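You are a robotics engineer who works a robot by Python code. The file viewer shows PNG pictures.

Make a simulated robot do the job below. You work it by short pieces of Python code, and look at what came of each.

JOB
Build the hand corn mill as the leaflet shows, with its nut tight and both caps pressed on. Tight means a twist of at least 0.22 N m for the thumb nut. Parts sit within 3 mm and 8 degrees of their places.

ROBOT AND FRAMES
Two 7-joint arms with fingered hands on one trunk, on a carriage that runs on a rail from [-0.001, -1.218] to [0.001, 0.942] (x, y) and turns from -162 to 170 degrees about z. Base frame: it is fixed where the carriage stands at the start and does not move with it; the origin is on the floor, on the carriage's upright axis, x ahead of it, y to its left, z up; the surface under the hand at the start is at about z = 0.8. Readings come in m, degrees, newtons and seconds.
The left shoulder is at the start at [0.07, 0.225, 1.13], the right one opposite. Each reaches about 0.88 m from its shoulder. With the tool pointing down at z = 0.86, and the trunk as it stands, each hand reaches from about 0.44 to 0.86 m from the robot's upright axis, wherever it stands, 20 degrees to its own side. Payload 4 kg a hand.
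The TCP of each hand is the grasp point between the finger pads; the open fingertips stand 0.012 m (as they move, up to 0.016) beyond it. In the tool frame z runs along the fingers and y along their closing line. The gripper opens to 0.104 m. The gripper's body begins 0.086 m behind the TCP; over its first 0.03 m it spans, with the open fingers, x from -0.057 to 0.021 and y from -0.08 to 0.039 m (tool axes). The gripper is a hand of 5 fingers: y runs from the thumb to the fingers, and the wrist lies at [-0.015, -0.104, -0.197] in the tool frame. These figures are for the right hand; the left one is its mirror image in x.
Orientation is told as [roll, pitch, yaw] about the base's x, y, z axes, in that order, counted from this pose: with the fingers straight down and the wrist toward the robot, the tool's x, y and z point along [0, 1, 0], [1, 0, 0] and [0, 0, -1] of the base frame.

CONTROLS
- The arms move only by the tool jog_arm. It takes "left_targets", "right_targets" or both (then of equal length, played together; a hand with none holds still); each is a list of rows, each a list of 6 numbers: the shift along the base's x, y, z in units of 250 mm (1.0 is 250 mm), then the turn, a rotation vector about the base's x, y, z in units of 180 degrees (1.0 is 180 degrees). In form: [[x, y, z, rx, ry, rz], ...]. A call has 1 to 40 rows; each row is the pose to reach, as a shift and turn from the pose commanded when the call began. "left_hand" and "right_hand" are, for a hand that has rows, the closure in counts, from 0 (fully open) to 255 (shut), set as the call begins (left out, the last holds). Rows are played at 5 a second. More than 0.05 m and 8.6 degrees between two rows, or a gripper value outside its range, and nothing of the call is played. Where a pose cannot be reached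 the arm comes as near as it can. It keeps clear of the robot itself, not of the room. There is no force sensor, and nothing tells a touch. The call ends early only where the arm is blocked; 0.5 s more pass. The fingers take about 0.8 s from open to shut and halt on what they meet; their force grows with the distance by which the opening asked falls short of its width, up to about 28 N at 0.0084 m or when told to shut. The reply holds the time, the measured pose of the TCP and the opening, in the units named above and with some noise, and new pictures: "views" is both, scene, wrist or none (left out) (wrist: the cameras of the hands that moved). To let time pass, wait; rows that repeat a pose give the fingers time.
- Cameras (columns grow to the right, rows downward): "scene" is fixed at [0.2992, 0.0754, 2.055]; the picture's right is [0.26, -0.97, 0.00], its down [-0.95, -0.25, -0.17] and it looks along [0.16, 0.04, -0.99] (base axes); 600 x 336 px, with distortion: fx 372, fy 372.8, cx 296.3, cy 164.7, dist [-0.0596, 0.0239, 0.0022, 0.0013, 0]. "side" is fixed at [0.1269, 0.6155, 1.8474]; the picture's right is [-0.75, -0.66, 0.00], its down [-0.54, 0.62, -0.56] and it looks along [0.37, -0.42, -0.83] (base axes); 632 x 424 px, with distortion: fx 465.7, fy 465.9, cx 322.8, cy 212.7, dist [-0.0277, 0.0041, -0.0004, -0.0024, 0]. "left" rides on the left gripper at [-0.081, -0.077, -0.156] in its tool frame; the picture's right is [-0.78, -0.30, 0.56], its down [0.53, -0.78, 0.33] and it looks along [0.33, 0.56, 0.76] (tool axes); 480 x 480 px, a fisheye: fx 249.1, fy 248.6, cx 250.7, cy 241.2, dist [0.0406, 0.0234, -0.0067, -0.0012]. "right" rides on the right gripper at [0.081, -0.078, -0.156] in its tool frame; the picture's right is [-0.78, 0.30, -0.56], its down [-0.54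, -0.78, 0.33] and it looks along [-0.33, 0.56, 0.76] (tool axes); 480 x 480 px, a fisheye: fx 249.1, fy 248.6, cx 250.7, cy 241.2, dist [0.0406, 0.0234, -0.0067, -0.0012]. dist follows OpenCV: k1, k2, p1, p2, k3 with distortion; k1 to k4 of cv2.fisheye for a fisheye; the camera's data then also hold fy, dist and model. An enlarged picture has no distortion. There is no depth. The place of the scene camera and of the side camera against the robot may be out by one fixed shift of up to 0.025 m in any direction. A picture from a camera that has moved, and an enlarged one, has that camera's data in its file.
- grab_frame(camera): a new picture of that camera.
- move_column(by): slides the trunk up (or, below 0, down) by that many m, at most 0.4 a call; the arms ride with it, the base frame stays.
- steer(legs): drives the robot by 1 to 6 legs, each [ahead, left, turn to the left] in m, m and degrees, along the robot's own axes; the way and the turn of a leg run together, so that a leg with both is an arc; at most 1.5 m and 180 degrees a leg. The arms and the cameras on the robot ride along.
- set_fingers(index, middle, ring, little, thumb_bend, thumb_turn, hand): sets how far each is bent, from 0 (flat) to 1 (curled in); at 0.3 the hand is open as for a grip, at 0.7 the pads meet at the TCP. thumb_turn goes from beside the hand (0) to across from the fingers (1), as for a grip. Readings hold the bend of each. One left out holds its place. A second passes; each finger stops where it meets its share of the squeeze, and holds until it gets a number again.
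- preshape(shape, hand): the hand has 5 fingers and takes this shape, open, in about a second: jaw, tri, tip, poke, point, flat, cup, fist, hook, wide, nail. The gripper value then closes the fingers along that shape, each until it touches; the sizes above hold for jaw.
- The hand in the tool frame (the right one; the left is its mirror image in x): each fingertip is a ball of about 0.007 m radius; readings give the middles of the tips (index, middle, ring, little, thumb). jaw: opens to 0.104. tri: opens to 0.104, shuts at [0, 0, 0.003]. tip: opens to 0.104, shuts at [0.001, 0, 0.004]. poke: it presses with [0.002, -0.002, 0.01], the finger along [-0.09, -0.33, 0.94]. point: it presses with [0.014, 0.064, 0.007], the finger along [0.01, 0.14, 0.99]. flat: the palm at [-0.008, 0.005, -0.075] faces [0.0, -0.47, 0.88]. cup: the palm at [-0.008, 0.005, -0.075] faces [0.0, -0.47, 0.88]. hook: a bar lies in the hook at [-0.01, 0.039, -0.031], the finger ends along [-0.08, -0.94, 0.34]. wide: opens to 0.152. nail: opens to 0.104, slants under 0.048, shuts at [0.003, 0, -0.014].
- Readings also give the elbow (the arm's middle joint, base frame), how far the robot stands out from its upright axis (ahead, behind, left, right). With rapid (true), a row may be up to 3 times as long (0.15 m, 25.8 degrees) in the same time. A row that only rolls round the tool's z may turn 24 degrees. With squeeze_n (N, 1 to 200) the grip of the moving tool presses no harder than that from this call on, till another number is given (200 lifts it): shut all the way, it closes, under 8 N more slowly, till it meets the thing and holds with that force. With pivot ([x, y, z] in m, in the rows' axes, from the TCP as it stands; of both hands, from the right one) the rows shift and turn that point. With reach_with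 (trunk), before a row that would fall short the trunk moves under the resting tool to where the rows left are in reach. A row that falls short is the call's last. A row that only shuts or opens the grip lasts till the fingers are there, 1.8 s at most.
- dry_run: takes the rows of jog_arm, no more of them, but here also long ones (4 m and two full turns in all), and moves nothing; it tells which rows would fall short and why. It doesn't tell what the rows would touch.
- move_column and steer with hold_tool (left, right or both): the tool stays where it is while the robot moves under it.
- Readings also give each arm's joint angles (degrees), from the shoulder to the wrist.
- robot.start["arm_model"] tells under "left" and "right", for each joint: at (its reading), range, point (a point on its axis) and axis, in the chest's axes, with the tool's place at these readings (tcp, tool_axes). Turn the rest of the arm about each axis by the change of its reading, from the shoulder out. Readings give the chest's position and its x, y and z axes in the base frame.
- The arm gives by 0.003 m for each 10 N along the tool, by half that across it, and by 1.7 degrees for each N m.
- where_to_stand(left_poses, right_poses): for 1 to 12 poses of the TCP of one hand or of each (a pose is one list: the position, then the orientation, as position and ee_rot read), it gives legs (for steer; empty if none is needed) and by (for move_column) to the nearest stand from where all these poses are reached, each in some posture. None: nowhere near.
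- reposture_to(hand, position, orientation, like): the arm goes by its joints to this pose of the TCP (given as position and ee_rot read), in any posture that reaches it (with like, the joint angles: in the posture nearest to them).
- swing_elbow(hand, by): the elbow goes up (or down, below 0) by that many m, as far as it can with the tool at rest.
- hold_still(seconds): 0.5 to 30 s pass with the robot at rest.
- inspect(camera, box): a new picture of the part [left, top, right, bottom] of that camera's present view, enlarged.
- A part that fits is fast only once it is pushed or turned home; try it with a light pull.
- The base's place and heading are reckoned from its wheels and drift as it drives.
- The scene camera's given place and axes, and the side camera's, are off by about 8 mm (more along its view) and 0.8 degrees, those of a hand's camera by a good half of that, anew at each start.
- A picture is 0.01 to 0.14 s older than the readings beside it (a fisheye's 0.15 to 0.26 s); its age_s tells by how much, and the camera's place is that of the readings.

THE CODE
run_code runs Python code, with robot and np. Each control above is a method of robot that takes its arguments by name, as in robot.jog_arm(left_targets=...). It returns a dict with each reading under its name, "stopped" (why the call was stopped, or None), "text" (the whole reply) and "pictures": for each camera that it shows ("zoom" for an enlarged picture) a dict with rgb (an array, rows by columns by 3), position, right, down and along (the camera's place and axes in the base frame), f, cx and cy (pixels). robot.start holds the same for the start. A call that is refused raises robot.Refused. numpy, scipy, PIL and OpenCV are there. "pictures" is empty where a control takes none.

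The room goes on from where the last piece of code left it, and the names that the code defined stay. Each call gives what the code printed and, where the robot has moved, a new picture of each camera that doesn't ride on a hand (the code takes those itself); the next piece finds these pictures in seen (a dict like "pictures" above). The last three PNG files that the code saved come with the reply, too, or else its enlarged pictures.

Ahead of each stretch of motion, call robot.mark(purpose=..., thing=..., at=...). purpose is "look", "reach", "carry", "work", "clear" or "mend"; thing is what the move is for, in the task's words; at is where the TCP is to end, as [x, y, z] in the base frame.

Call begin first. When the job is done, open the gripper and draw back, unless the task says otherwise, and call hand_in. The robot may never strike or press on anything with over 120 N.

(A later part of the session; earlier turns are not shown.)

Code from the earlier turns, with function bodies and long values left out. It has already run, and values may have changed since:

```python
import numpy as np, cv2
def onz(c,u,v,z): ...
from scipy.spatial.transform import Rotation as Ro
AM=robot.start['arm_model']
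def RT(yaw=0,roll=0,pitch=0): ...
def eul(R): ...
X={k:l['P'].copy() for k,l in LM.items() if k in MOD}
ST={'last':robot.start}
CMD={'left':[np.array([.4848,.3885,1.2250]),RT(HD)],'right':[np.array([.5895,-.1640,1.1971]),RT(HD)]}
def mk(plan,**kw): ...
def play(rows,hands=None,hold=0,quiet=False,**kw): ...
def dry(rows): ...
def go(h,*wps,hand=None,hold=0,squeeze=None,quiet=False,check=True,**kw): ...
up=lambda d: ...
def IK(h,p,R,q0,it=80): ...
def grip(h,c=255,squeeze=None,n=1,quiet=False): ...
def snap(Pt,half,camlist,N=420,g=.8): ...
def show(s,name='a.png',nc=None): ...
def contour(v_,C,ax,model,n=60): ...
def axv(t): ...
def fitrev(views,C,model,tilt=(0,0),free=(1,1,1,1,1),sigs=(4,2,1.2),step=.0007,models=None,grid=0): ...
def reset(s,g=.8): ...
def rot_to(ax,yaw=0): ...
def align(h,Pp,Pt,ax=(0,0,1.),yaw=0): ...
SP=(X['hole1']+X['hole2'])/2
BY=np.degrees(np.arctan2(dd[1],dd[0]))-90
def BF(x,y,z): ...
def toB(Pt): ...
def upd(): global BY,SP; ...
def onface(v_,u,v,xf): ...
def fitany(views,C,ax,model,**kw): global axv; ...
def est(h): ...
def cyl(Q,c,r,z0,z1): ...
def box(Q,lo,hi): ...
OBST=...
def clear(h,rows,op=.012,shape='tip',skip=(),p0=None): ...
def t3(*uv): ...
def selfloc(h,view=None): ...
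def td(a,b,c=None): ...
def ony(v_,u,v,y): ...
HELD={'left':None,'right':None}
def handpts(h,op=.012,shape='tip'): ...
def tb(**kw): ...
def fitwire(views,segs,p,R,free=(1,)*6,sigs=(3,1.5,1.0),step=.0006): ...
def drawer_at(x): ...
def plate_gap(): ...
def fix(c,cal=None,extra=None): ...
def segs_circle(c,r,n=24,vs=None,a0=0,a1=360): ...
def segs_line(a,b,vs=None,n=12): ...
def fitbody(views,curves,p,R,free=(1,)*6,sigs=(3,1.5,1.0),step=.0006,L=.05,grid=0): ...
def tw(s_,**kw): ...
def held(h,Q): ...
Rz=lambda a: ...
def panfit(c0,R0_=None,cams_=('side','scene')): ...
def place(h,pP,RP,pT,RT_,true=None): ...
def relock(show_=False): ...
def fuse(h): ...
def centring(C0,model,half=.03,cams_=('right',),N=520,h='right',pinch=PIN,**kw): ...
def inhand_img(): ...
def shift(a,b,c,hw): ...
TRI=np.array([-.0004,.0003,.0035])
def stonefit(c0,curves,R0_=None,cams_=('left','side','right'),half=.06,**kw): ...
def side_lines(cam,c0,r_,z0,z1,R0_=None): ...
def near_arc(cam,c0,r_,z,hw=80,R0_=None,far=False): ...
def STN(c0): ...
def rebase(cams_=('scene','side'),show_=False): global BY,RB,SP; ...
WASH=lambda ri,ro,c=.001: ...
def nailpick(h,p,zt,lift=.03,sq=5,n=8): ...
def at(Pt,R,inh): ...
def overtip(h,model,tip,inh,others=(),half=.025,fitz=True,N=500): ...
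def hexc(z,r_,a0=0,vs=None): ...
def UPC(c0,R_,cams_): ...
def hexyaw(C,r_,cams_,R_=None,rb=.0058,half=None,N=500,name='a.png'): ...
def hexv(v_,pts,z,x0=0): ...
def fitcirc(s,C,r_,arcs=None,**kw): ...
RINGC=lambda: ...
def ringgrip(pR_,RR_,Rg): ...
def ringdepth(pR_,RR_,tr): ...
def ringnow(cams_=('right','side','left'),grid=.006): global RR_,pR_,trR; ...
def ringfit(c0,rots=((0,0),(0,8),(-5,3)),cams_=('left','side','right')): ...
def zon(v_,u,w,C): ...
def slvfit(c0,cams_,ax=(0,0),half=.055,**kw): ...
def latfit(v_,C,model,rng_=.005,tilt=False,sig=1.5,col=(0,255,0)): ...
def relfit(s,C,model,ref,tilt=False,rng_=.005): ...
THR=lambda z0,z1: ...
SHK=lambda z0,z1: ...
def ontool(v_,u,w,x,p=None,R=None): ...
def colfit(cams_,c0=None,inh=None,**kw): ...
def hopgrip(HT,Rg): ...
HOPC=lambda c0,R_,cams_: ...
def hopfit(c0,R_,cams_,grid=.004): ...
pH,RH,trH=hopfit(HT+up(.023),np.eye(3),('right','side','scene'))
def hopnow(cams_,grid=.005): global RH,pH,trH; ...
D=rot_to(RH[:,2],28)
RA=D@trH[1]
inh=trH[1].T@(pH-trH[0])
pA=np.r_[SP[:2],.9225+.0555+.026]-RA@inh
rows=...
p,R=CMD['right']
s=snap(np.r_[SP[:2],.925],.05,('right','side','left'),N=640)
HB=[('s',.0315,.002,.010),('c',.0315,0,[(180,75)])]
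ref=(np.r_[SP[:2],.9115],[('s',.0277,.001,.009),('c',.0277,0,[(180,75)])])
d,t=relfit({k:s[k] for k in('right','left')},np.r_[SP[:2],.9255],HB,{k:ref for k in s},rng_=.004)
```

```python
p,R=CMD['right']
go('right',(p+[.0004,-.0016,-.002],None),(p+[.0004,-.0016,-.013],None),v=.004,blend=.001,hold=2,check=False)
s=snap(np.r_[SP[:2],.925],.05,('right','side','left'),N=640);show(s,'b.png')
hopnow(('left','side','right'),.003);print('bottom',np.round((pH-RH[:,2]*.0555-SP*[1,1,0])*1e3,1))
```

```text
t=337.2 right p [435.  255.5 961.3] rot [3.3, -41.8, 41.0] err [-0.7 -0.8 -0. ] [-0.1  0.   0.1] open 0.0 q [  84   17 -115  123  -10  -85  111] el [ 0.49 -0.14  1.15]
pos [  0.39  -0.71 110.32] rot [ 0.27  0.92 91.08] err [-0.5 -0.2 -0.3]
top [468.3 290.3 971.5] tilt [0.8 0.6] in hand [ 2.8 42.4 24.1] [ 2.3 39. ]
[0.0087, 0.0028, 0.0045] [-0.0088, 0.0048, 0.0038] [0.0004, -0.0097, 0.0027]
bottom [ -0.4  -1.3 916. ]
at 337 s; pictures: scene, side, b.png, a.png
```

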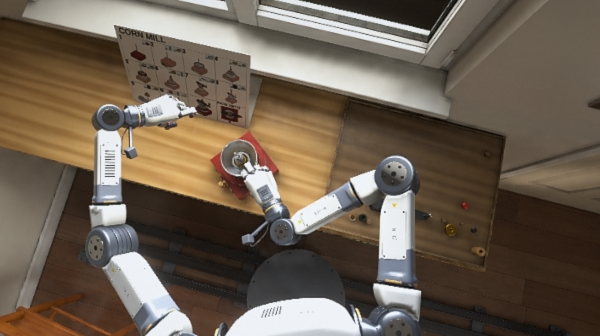

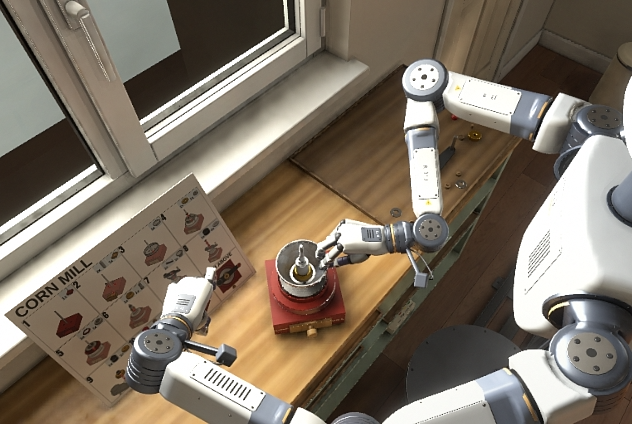

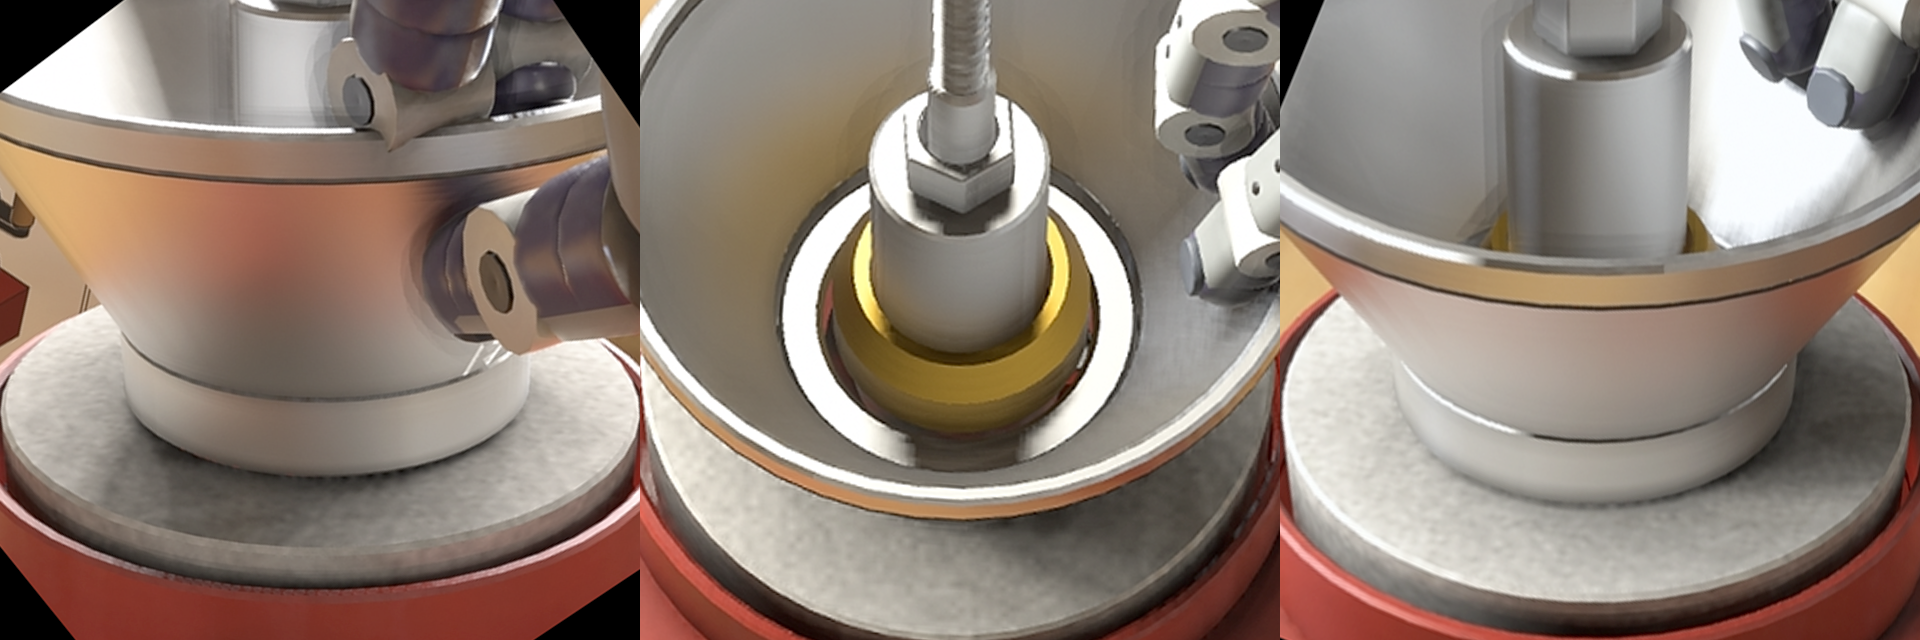

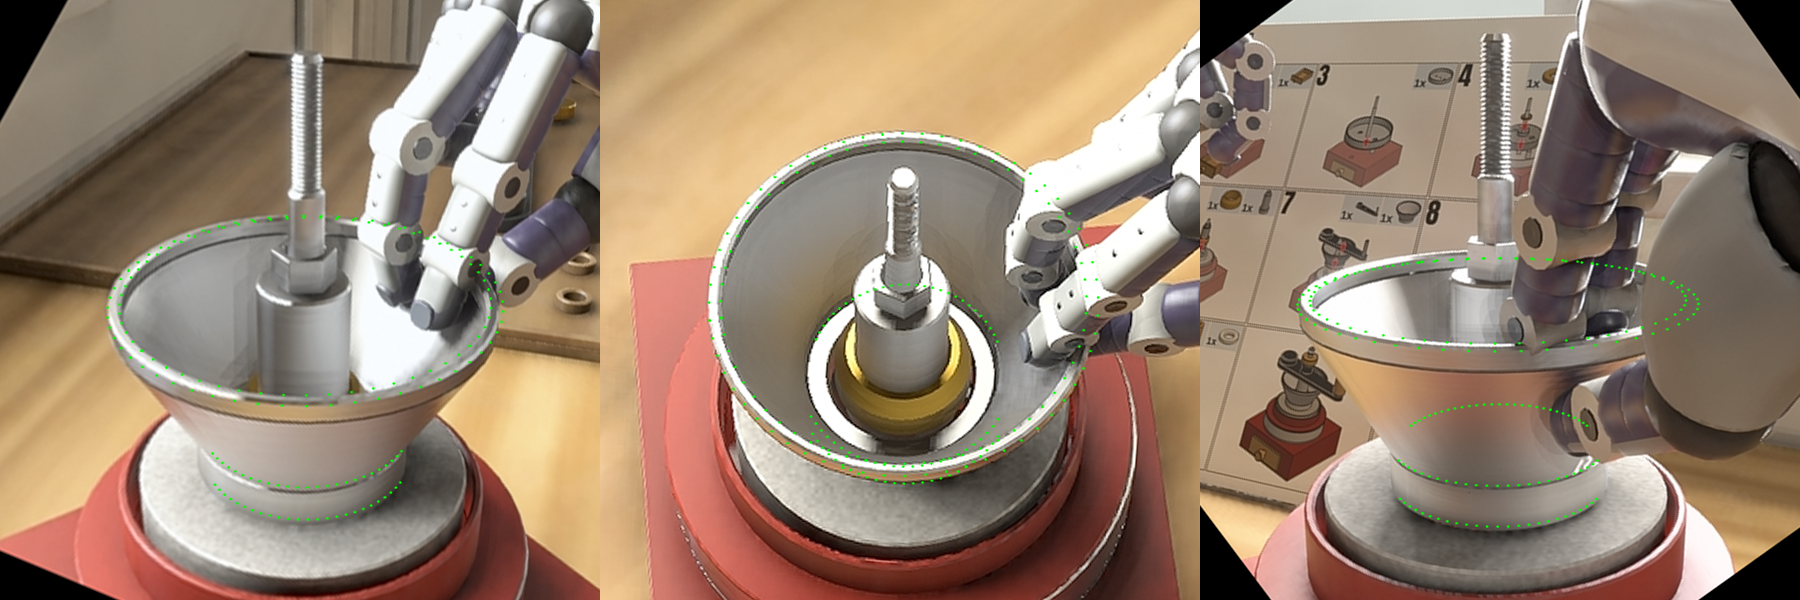

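```python
p,R=CMD['right']
go('right',(p+[0,.0003,-.004],None),v=.004,check=False)
robot.mark(purpose='clear', thing='hopper', at=[0.41,0.235,1.0])
grip('right',208,n=2);HELD['right']=None
hopnow(('left','side','right'),.002);print('bottom',np.round((pH-RH[:,2]*.0555-SP*[1,1,0])*1e3,1))
s=snap(np.r_[SP[:2],.905],.085,('left','side','right'),N=640)
ar={k:(-75,75) for k in s}
for z,r_ in((.9125,.0495),(.9085,.0555),(.8898,.071)): fitcirc(s,np.r_[SP[:2],z],r_,arcs=ar,sigs=(2,1.2))
show(s,'b.png')
```

```text
t=338.0 right p [435.8 254.8 957.3] rot [3.3, -42.1, 41.1] err [ 0.1 -1.8 -0. ] [ 0.1 -0.2  0.2] open 0.0008 q [  84   17 -115  123  -11  -85  111] el [ 0.48 -0.14  1.14]
t=339.5 right p [436.3 255.2 956.5] rot [3.2, -41.8, 41.1] err [ 0.6 -1.4 -0.8] [-0.2 -0.   0.1] open 0.0193 q [  84   17 -116  122  -11  -85  111] el [ 0.48 -0.14  1.14]
  tips [0.0083, 0.0177, 0.0042] [0.0006, -0.0166, 0.003] [0.62, 0.63, 0.96, 0.97, 0.62, 1.0]
pos [  1.94  -0.88 109.9 ] rot [-0.36  0.47 91.16] err [-0.7 -1.2 -1.3]
top [469.9 290.2 971.1] tilt [-0.   0.6] in hand [ 2.2 46.6 21.8] [ 2.9 38.6]
[0.0083, 0.0177, 0.0042] [-0.0093, 0.0168, 0.0034] [0.0006, -0.0166, 0.003]
bottom [  1.9  -1.4 915.6]
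[468.7 291.  912.5  50.2]
[469.4 291.3 908.8  53.3]
[468.8 290.1 888.6  71.7]
at 340 s; pictures: scene, side, a.png, b.png
```

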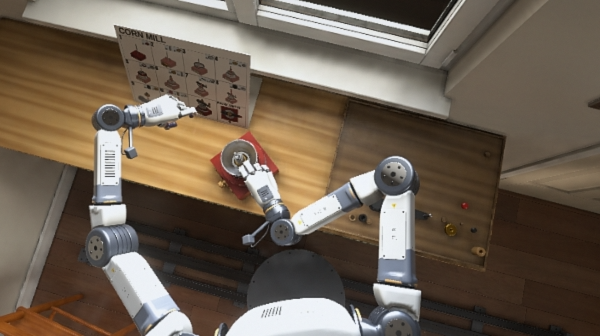

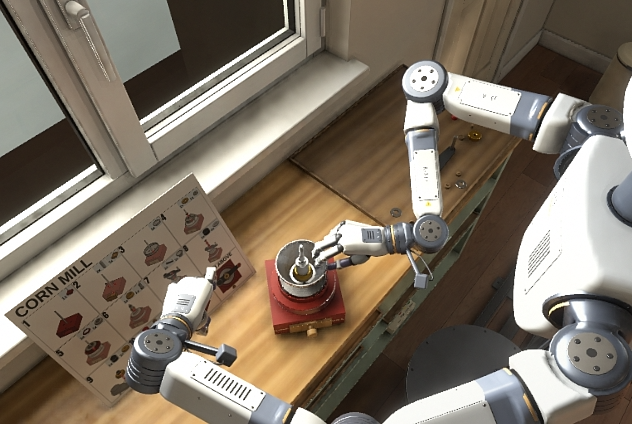

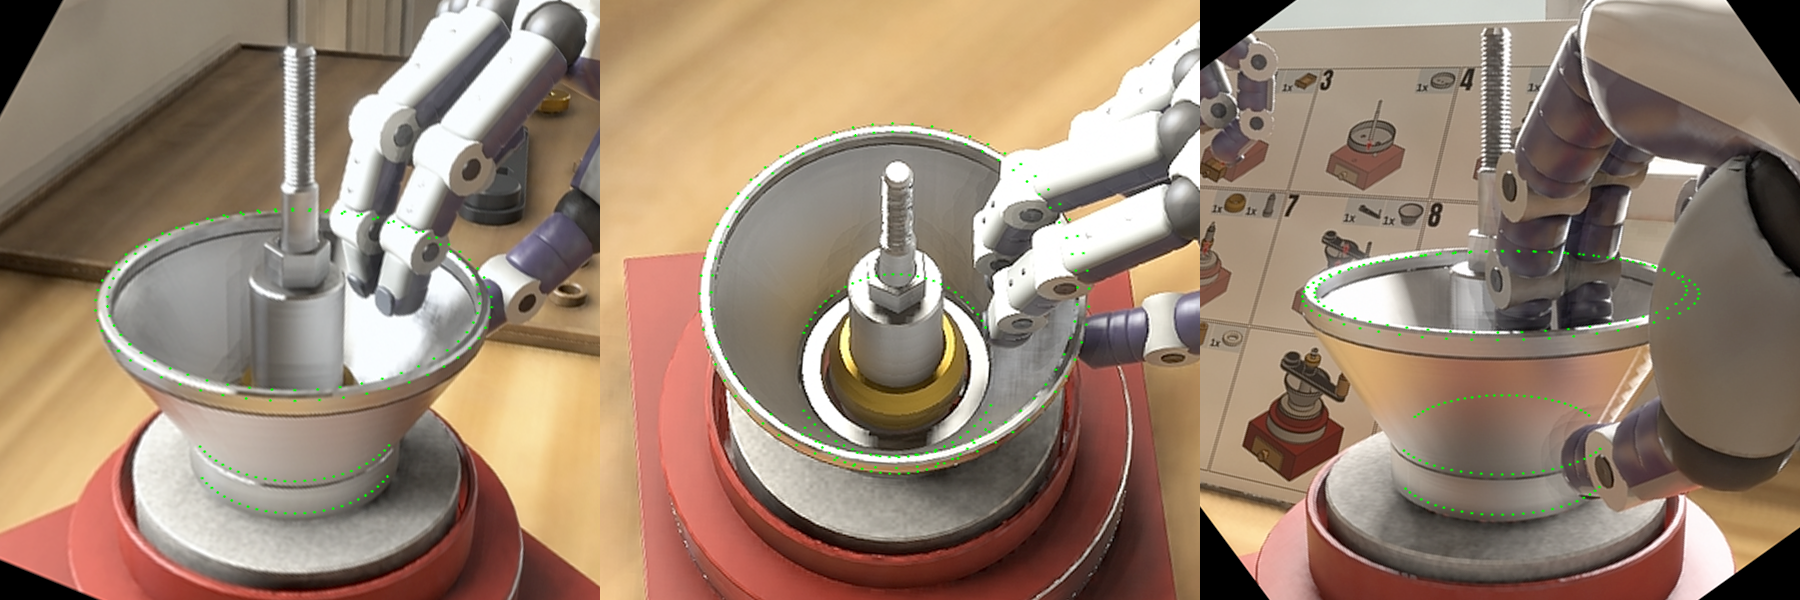

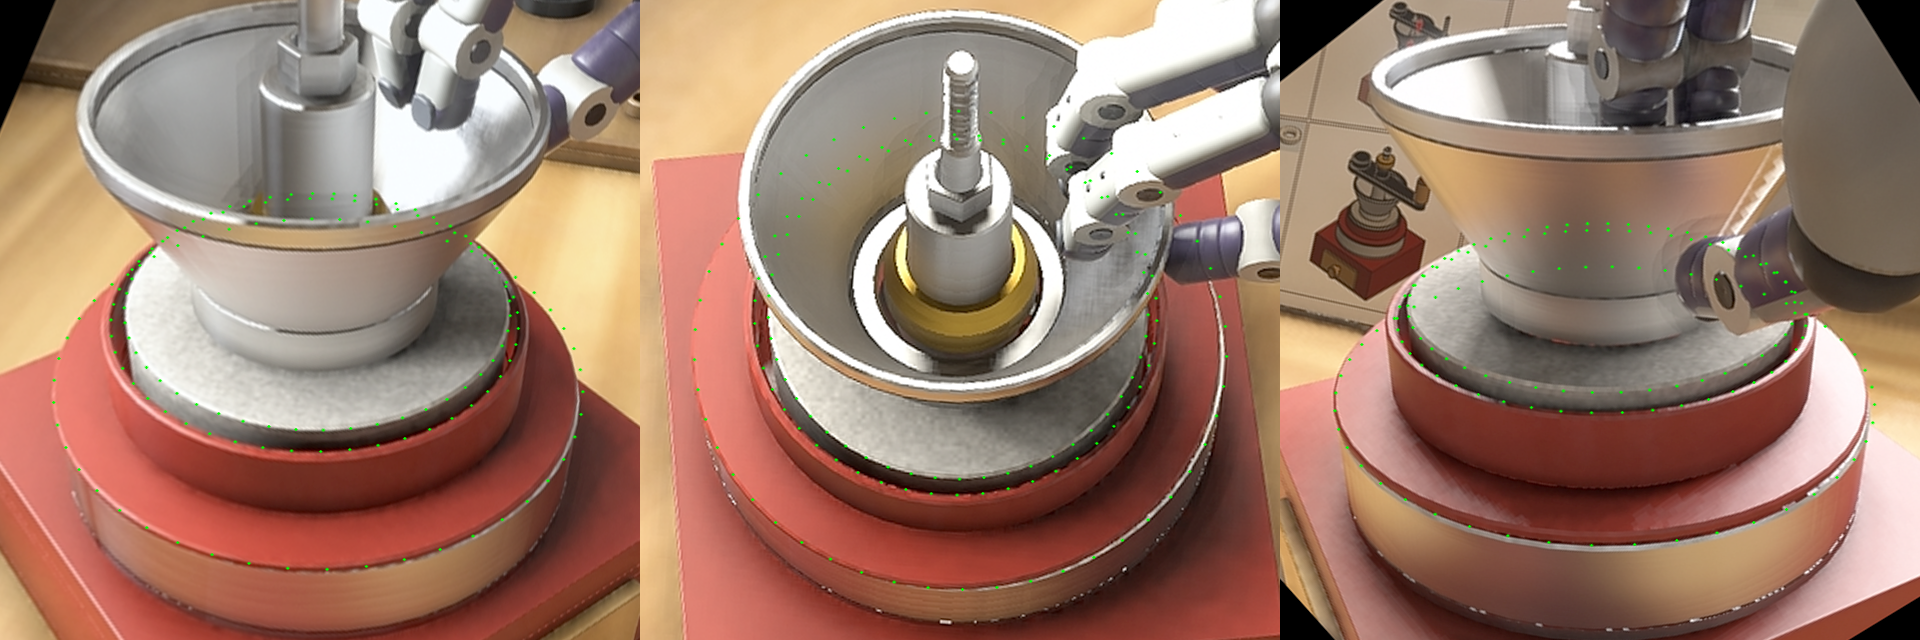

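```python
OBST['hopper']=lambda Q:np.maximum((np.hypot(Q[:,0]-SP[0],Q[:,1]-SP[1])-np.clip(.0315+(Q[:,2]-.926)*.6,.0315,.0555))*.86,Q[:,2]-.9705)
s=snap(np.array([.454,-.24,.825]),.125,('scene','side'),N=950);show(s,'a.png')
s2=snap(np.array([.454,-.16,.82]),.035,('scene','side','left'),N=640);show(s2,'b.png')
s3=snap(np.array([.454,-.323,.84]),.04,('scene','side','left'),N=640);show(s3,'c.png')
```

```text
at 340 s; pictures: a.png, b.png, c.png
```

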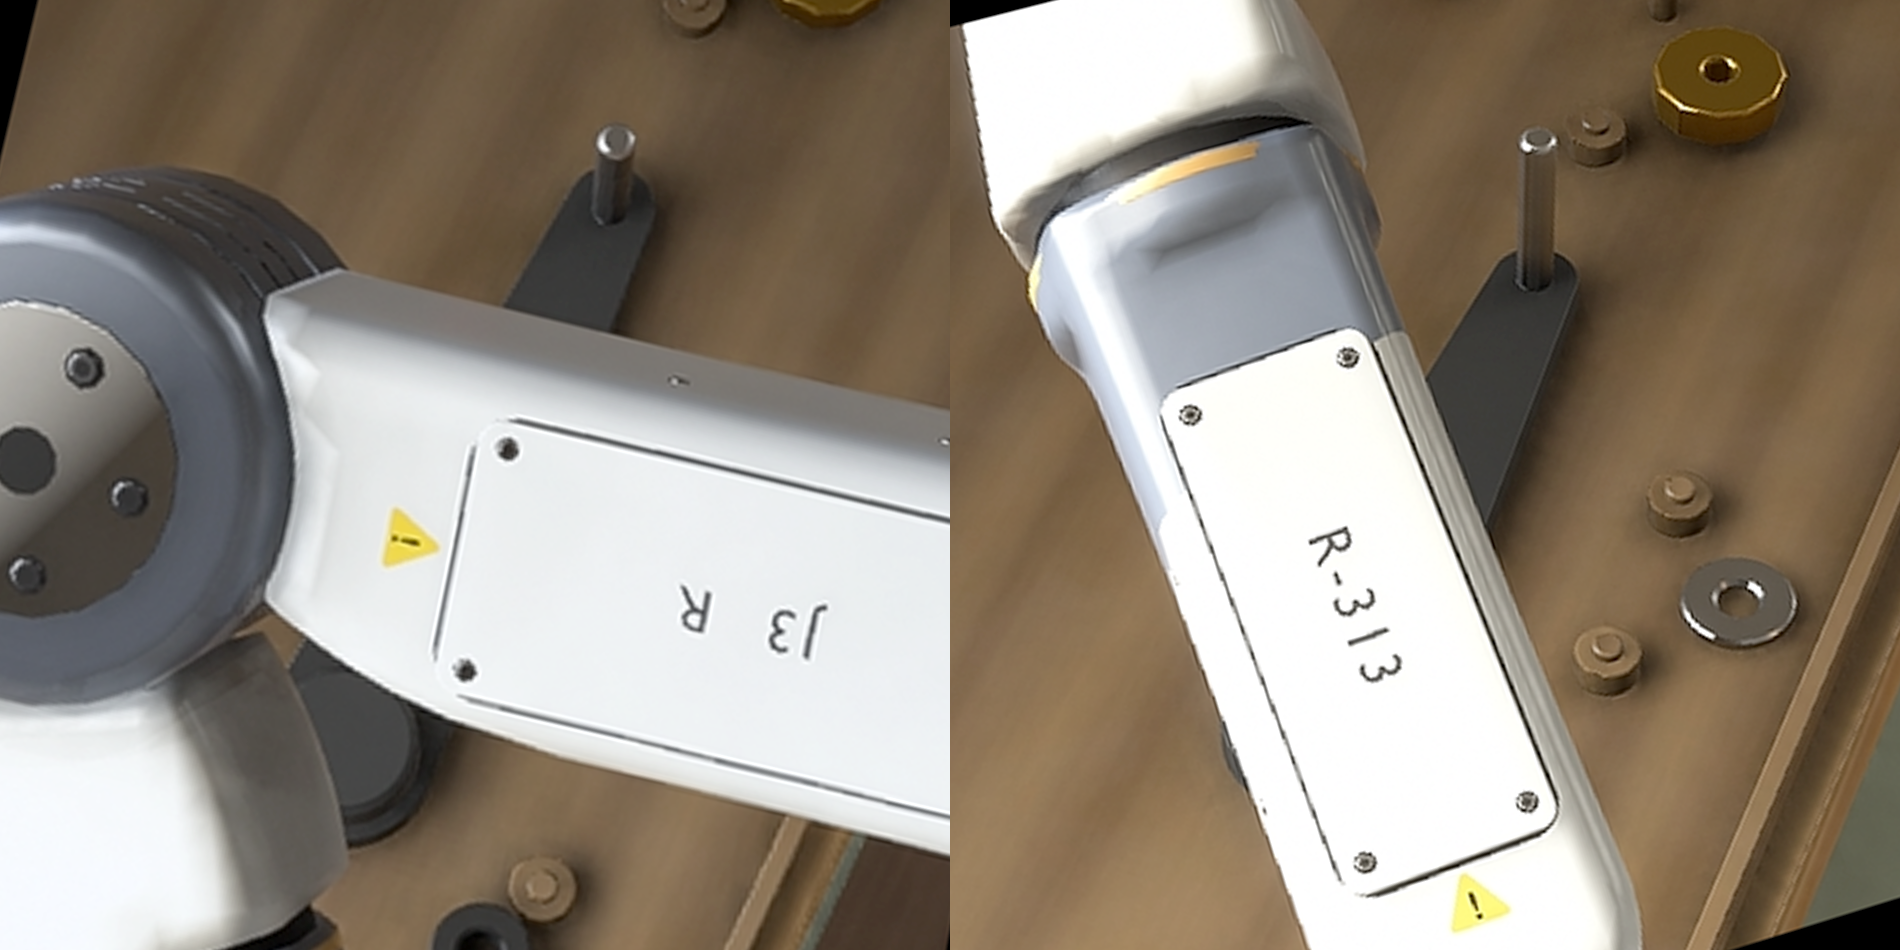

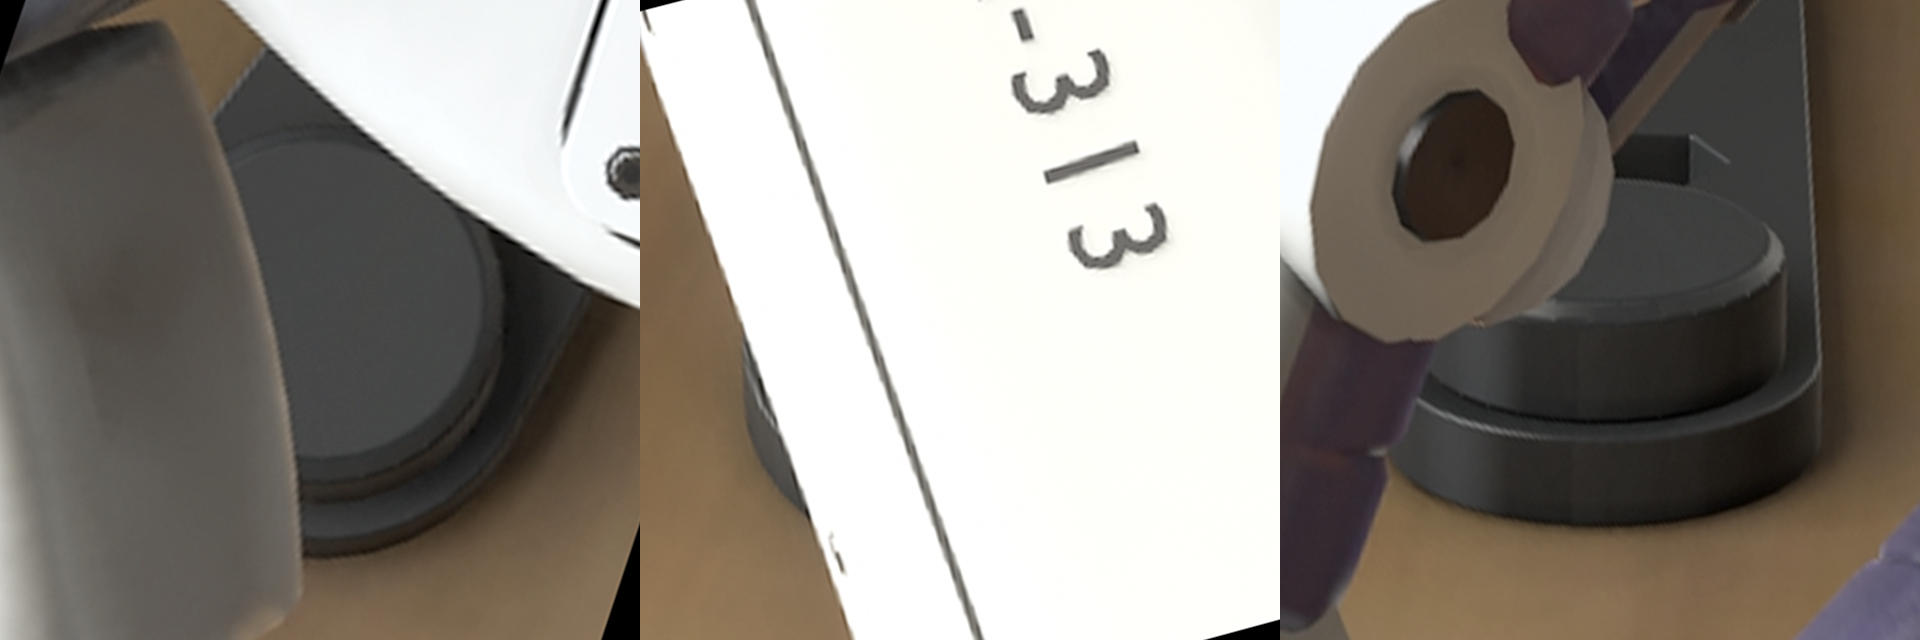

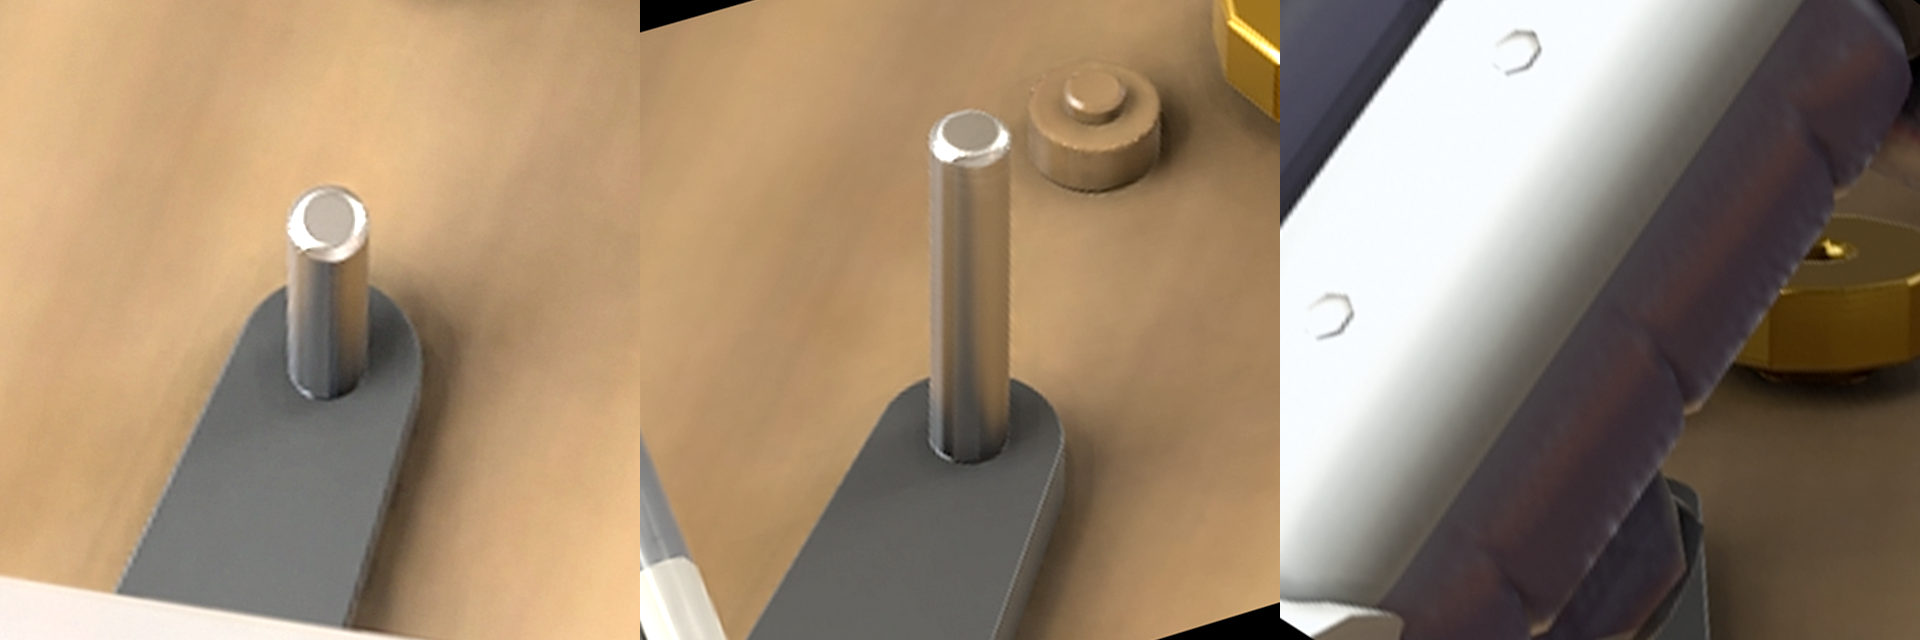

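```python
PT_,er=tw(s3,scene=(329,218),side=(330,131));print('pin top',PT_,er)
KH=np.array([.4536,-.2205,.817]);KW=np.array([.4539,-.160,.830]);KP=np.array([PT_[0],PT_[1],.868])
print(AM['left'] if False else [ (j['range']) for j in (AM['left']['joints'] if 'joints' in AM['left'] else [])])
qL=np.array(ST['last']['left_joint angles'],float);qR=np.array(ST['last']['right_joint angles'],float);print(qL,qR)
def at_mill(P,z): return np.r_[SP[:2],z]+Rz(BY-1)@(P-KH)
for yw in(-5,5):
    o=[];q=qL
    for P,R in((np.r_[KW[:2],.83],RT(yw)),(at_mill(np.r_[KW[:2],.828],1.07),RT(yw+BY)),(at_mill(np.r_[KW[:2],.828],.984),RT(yw+BY))):
        q=IK('left',P,R,q)[0];o.append(np.round(q).astype(int).tolist())
    print('L',yw,o)
for yw in(25,40,55):
    o=[];q=np.array([80,95,-110,110,70,-40,40.])
    for P,R in((np.r_[KP[:2],.845],RT(yw,12)),(at_mill(np.r_[KP[:2],.845],1.07),RT(yw+BY,12)),(at_mill(np.r_[KP[:2],.845],.984),RT(yw+BY,12))):
        q=IK('right',P,R,q if not o else np.array([96,10,-100,107,47,-88,110.]))[0];o.append(np.round(q).astype(int).tolist())
    print('R',yw,o)
print(robot.where_to_stand(left_poses=[[*KW[:2],.828,0,0,0]],right_poses=[[*KP[:2],.845,12,0,40]])['text'])
```

```text
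pin top [ 0.4537 -0.3259  0.8703] [0.0001, 0.0001]
[]
[ 69.6  37.2 -53.8  50.8 114.6 -78.6 -72.7] [  83.6   17.  -115.6  122.5  -10.7  -85.3  111.2]
L -5 [[47, -22, -89, 73, 13, -82, 69], [81, 40, -65, 88, 94, -74, -19], [73, 41, -68, 90, 90, -66, -22]]
L 5 [[46, -22, -90, 70, 10, -88, 77], [81, 41, -65, 93, 88, -72, -6], [73, 42, -69, 94, 83, -64, -8]]
R 25 [[64, 113, -109, 118, 113, -11, -24], [125, 6, -106, 114, 86, -88, 144], [108, 5, -106, 116, 70, -94, 150]]
R 40 [[78, 112, -116, 112, 125, -27, -48], [119, 13, -101, 118, 77, -86, 131], [103, 12, -103, 120, 61, -91, 135]]
R 55 [[80, 109, -115, 106, 131, -39, -64], [113, 19, -97, 121, 70, -82, 115], [98, 19, -98, 123, 54, -85, 118]]
legs: [[-0.0387, -0.0951, 0.0]]
by: 0.1
at 340 s; pictures: scene, side
```

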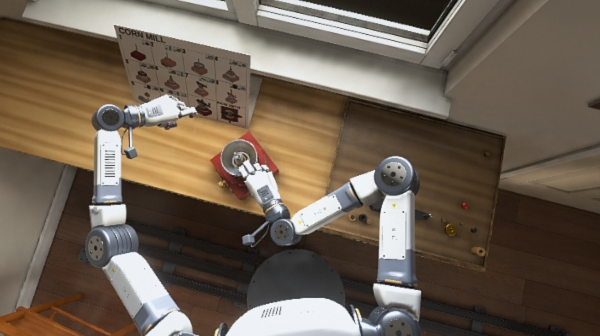

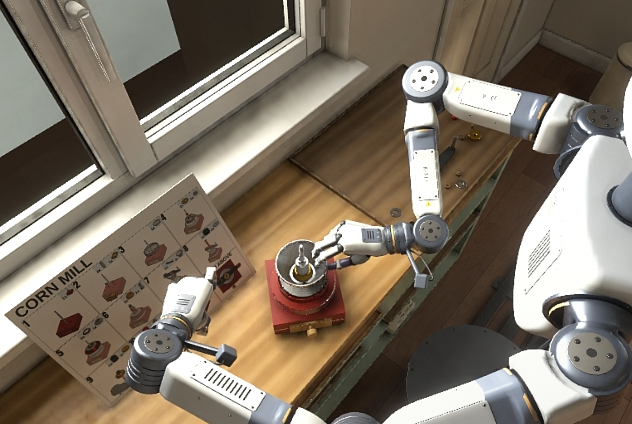

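```python
am=robot.start['arm_model']
for h in('left','right'):
    a=am[h];print(h,type(a),[j['range'] for j in (a['joints'] if isinstance(a,dict) and 'joints' in a else a)] if True else 0)
for yw in(-15,-5,5):
    print('L',yw,robot.where_to_stand(left_poses=[[*KW[:2],.828,0,0,yw]])['text'].replace('\n',' '))
for yw in(10,25,40):
    print('R',yw,robot.where_to_stand(right_poses=[[*KP[:2],.845,12,0,yw]])['text'].replace('\n',' '))
rows=mk({'left':[((.58,.30,1.10),RT(-40,0,-8)),((.52,.0,1.0),RT(-12)),(np.r_[KW[:2],.87],RT(0)),(np.r_[KW[:2],.828],RT(0))]});print(robot.dry_run(left_targets=rows['left'].tolist())['text'])
rows=mk({'right':[((.42,.2,1.03),RT(40,3,-35)),((.47,-.05,1.0),RT(35,8,-10)),(np.r_[KP[:2],.92],RT(35,12)),(np.r_[KP[:2],.848],RT(35,12))]});print(robot.dry_run(right_targets=rows['right'].tolist())['text'])
```

```text
Traceback (most recent call last):
  File "code192", line 3, in <module>
    a=am[h];print(h,type(a),[j['range'] for j in (a['joints'] if isinstance(a,dict) and 'joints' in a else a)] if True else 0)
                             ~^^^^^^^^^
TypeError: string indices must be integers, not 'str'
at 340 s; pictures: none, as the robot has not moved
```

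```python
for h in('left','right'): print(h,am[h].get('range') if isinstance(am[h],dict) else None, list(am[h].keys()))
for yw in(-15,-5,5):
    print('L',yw,robot.where_to_stand(left_poses=[[*KW[:2],.828,0,0,yw]])['text'].replace('\n',' '))
for yw in(10,25,40):
    print('R',yw,robot.where_to_stand(right_poses=[[*KP[:2],.845,12,0,yw]])['text'].replace('\n',' '))
rows=mk({'left':[((.58,.30,1.10),RT(-40,0,-8)),((.52,.0,1.0),RT(-12)),(np.r_[KW[:2],.87],RT(0)),(np.r_[KW[:2],.828],RT(0))]});print(robot.dry_run(left_targets=rows['left'].tolist())['text'])
rows=mk({'right':[((.42,.2,1.03),RT(40,3,-35)),((.47,-.05,1.0),RT(35,8,-10)),(np.r_[KP[:2],.92],RT(35,12)),(np.r_[KP[:2],.848],RT(35,12))]});print(robot.dry_run(right_targets=rows['right'].tolist())['text'])
```

```text
left [[-66.0, 170.0], [-23.0, 147.0], [-147.0, 147.0], [2.0, 144.0], [-164.0, 164.0], [-115.0, 115.0], [-172.0, 172.0]] ['at', 'range', 'point', 'axis', 'slides', 'tcp', 'tool_axes']
right [[-66.0, 170.0], [-23.0, 147.0], [-147.0, 147.0], [2.0, 144.0], [-164.0, 164.0], [-115.0, 115.0], [-172.0, 172.0]] ['at', 'range', 'point', 'axis', 'slides', 'tcp', 'tool_axes']
L -15 legs: [[-0.0338, -0.0831, 0.0]] by: 0.1
L -5 legs: [[-0.0387, -0.0951, 0.0]] by: 0.1
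L 5 legs: [[-0.0494, -0.1212, 0.0]] by: 0.1
R 10 legs: [] by: 0.0
R 25 legs: [] by: 0.0
R 40 legs: [] by: 0.0
left hand would fall short: row 16, 17, 18, 19, 20, 21, 22 (row 16: the arm would meet the other arm; short by 0.041 m and 2.0 degrees; no clear posture reaches the last pose from here; it does with the tool turned by [-21.0, -21.0, 0.0] degrees about the base axes; with reach_with the robot looks for a place from which the rows are in reach)
left fingertips at the last pose, as now bent (base frame): [[0.484, -0.162, 0.842], [0.449, -0.152, 0.875], [0.446, -0.136, 0.883], [0.445, -0.125, 0.89], [0.421, -0.162, 0.842]]
right hand would fall short: row 6, 7, 8, 9, 10, 11, 12, 13, 14, 15, 16, 17, 18, 19, 20 (row 6: joint 4 at its end (1 is at the shoulder); short by 0.041 m and 4.0 degrees; another posture of the arm reaches the last pose; with reach_with the robot looks for a place from which the rows are in reach)
right fingertips at the last pose, as now bent (base frame): [[0.462, -0.308, 0.846], [0.472, -0.323, 0.842], [0.469, -0.359, 0.898], [0.475, -0.371, 0.902], [0.439, -0.335, 0.845]]
at 340 s; pictures: scene, side
```

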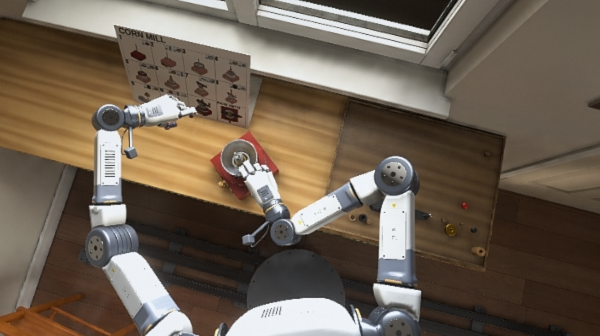

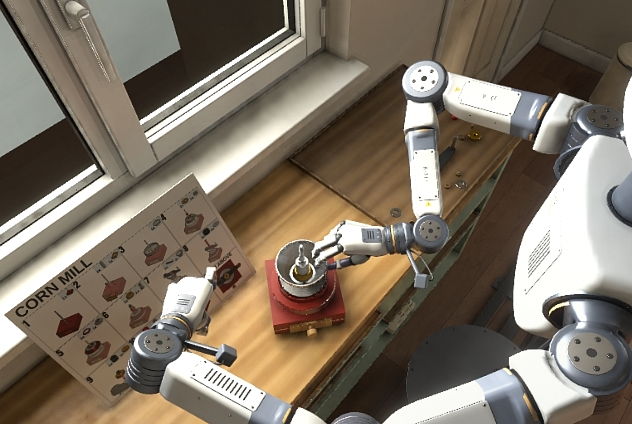

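```python
def longrows(h,wps):
    p,R=CMD[h];return [np.r_[(np.array(a)-p)/.25,Ro.from_matrix(b@R.T).as_rotvec()/np.pi].tolist() for a,b in wps]
RL_=RT(0,0);RR0=RT(32,12)
gL=np.r_[KW[:2],.8237]-RL_@TRI;gR=np.r_[KP[:2],.845]-RR0@np.array([0,.002,.0035])
def crank_pose(c,yaw): 
    D=Rz(yaw);return (np.array(c)+D@(gL-KH),D@RL_),(np.array(c)+D@(gR-KH),D@RR0)
p,R=CMD['right'];pl,Rl=CMD['left']
WR=[(p+R@np.array([0,0,-.035]),R),((.44,.19,1.0),RT(38,5,-28)),((.53,.07,1.0),RT(30,10,-10)),((.57,-.08,.98),RT(25,12,0)),((.53,-.25,.95),RT(28,12)),(gR+up(.06),RR0),(gR+up(.04),RR0),(gR,RR0)]
WL=[(pl+up(.01),Rl),(pl+[-.01,0,.06],Rl),((.51,.41,1.09),RT(-45,0,-10)),((.49,.25,1.09),RT(-30,0,-4)),((.47,.05,1.0),RT(-12)),(gL+[0,.04,.08],RL_),(gL+up(.04),RL_),(gL,RL_)]
for c,yw in(((*KH[:2],.85),0),((.50,-.15,.93),-5),((.54,-.05,.98),-12),((.54,.07,1.04),-22),((.51,.19,1.07),-33),((*SP[:2],1.07),BY),((*SP[:2],.983),BY)):
    a,b=crank_pose(c,yw);WL.append(a);WR.append(b)
print(robot.dry_run(left_targets=longrows('left',WL),right_targets=longrows('right',WR))['text'])
```

```text
left hand would fall short: row 6, 7, 8, 9, 10 (row 6: the arm would meet the robot's body; short by 0.008 m and 0.0 degrees; another posture of the arm reaches the last pose; with reach_with the robot looks for a place from which the rows are in reach)
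left fingertips at the last pose, as now bent (base frame): [[0.529, 0.318, 1.007], [0.508, 0.347, 1.04], [0.515, 0.362, 1.048], [0.521, 0.371, 1.055], [0.479, 0.357, 1.007]]
right fingertips at the last pose, as now bent (base frame): [[0.419, 0.215, 1.012], [0.417, 0.198, 1.008], [0.391, 0.172, 1.065], [0.387, 0.16, 1.068], [0.384, 0.21, 1.011]]
at 340 s; pictures: scene, side
```

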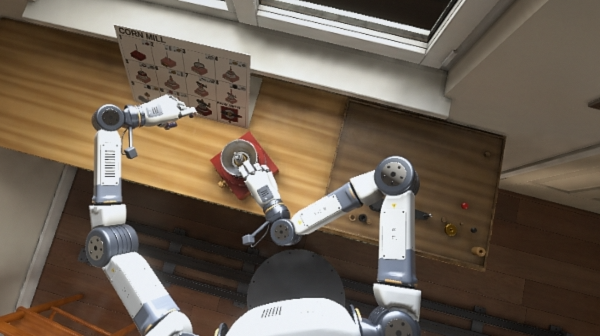

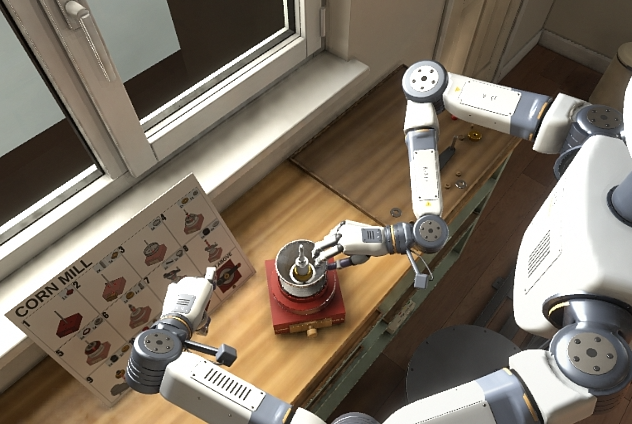

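```python
for yw in(-5,):
  for rl in(0,-8,-16,-25):
    for pt in(-10,0,10):
        RL_=RT(yw,rl,pt);gL=np.r_[KW[:2],.8237]-RL_@TRI
        WL2=WL[:5]+[(gL+[0,.04,.08],RL_),(gL+up(.04),RL_),(gL,RL_)]
        t=robot.dry_run(left_targets=longrows('left',WL2),right_targets=longrows('right',WR[:8]))['text'].split('\n')[0]
        print(yw,rl,pt,t[:330])
```

```text
-5 0 -10 left hand would fall short: row 7, 8 (row 7: the arm would meet the robot's body; short by 0.047 m and 0.0 degrees; no clear posture reaches the last pose from here; it does with the tool turned by [-23.0, -19.0, -4.0] degrees about the base axes; with reach_with the robot looks for a place from which the rows are in reach)
-5 0 0 left hand would fall short: row 7, 8 (row 7: the arm would meet the robot's body; short by 0.056 m and 0.0 degrees; no clear posture reaches the last pose from here; with reach_with the robot looks for a place from which the rows are in reach)
-5 0 10 left hand would fall short: row 6, 7, 8 (row 6: the arm would meet the robot's body; short by 0.008 m and 0.0 degrees; no clear posture reaches the last pose from here; with reach_with the robot looks for a place from which the rows are in reach)
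-5 -8 -10 left hand would fall short: row 7, 8 (row 7: the arm would meet the robot's body; short by 0.009 m and 0.0 degrees; no clear posture reaches the last pose from here; it does with the tool turned by [-12.0, -10.0, 0.0] degrees about the base axes; with reach_with the robot looks for a place from which the rows are in reach)
-5 -8 0 left hand would fall short: row 7, 8 (row 7: the arm would meet the robot's body; short by 0.019 m and 0.0 degrees; no clear posture reaches the last pose from here; it does with the tool turned by [-23.0, -19.0, 3.0] degrees about the base axes; with reach_with the robot looks for a place from which the rows are in reach)
-5 -8 10 left hand would fall short: row 7, 8 (row 7: the arm would meet the robot's body; short by 0.028 m and 0.0 degrees; no clear posture reaches the last pose from here; with reach_with the robot looks for a place from which the rows are in reach)
-5 -16 -10 every row is in reach
-5 -16 0 every row is in reach
-5 -16 10 left hand would fall short: row 8 (row 8: the arm would meet the robot's body; short by 0.01 m and 0.0 degrees; no clear posture reaches the last pose from here; it does with the tool turned by [-20.0, 22.0, -2.0] degrees about the base axes; with reach_with the robot looks for a place from which the rows are in reach)
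-5 -25 -10 every row is in reach
-5 -25 0 every row is in reach
-5 -25 10 every row is in reach
at 340 s; pictures: scene, side
```

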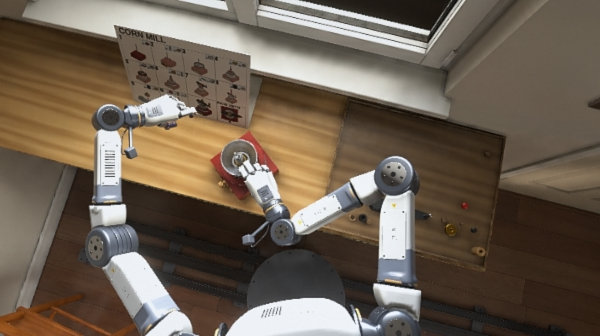

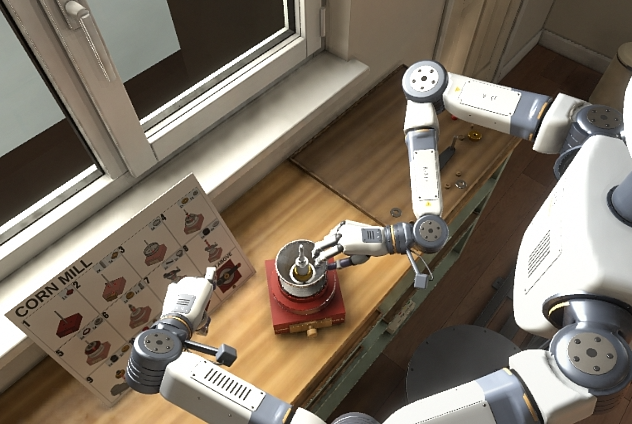

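```python
print('peg',onz(s['scene'],543,886,.819))
pg_=onz(s['scene'],543,886,.819);OBST['peg_sp']=lambda Q:cyl(Q,pg_,.009,.8,.821);OBST['p_spacer']=lambda Q:cyl(Q,X['spacer'],.013,.8,.821)
RL_=RT(-4,-18);RR0=RT(32,5)
PINL=np.array([-.0003,.0003,.0035])
gL=np.r_[KW[:2],.8237]-RL_@PINL;gR=np.r_[KP[:2],.847]-RR0@np.array([0,.002,.0035])
WR=[(p+R@np.array([0,0,-.035]),R),((.44,.19,1.0),RT(38,4,-28)),((.53,.07,1.0),RT(30,5,-10)),((.57,-.08,.98),RT(25,5,0)),((.53,-.25,.95),RT(28,5)),(gR+up(.07),RR0),(gR+up(.045),RR0),(gR,RR0)]
WL=[(pl+up(.01),Rl),(pl+[-.01,0,.06],Rl),((.51,.41,1.09),RT(-45,-4,-10)),((.49,.25,1.09),RT(-30,-10,-4)),((.47,.05,1.0),RT(-12,-16)),(gL+[0,.04,.08],RL_),(gL+up(.04),RL_),(gL,RL_)]
for c,yw in(((*KH[:2],.85),0),((.50,-.15,.93),-5),((.54,-.05,.98),-12),((.54,.07,1.04),-22),((.51,.19,1.07),-33),((*SP[:2],1.07),BY),((*SP[:2],.983),BY)):
    a,b=crank_pose(c,yw);WL.append(a);WR.append(b)
print(robot.dry_run(left_targets=longrows('left',WL),right_targets=longrows('right',WR))['text'])
rows=mk({'left':WL[:7],'right':WR[:7]});print(dry(rows),len(rows['left']))
clear('left',rows,.048,'nail');clear('right',rows,.02,'tri')
clear('left',{'left':np.zeros((1,6))},.056,'tip',p0=(gL,RL_))
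```

```text
peg [ 0.3915 -0.1493  0.819 ]
every row is in reach
left fingertips at the last pose, as now bent (base frame): [[0.531, 0.32, 1.007], [0.518, 0.358, 1.035], [0.528, 0.373, 1.038], [0.536, 0.383, 1.041], [0.484, 0.362, 1.007]]
right fingertips at the last pose, as now bent (base frame): [[0.419, 0.216, 1.013], [0.417, 0.198, 1.011], [0.391, 0.179, 1.071], [0.388, 0.167, 1.076], [0.384, 0.21, 1.013]]
True 22
clear mm: {'p_crankw': (32, 22.0, [0, 29, -4])} rows 22
clear mm: {'spindle': (21, 0.0, [6, 15, 4]), 'p_crankpin': (16, 22.0, [6, 15, 4]), 'stone': (26, 0.0, [0, -15, 3]), 'ring': (28, 0.0, [0, -15, 3]), 'sleeve': (12, 0.0, [6, 15, 4]), 'collar': (20, 0.0, [6, 15, 4]), 'hopper': (-13, 0.0, [-11, 15, 4])} rows 22
clear mm: {'table': (16, 0.0, [0, -33, 3]), 'tray': (9, 0.0, [0, -33, 3]), 'p_crankw': (0, 0.0, [0, -33, 3]), 'peg_sp': (11, 0.0, [0, -38, -7]), 'p_spacer': (13, 0.0, [0, -38, -7])} rows 1
at 340 s; pictures: scene, side
```

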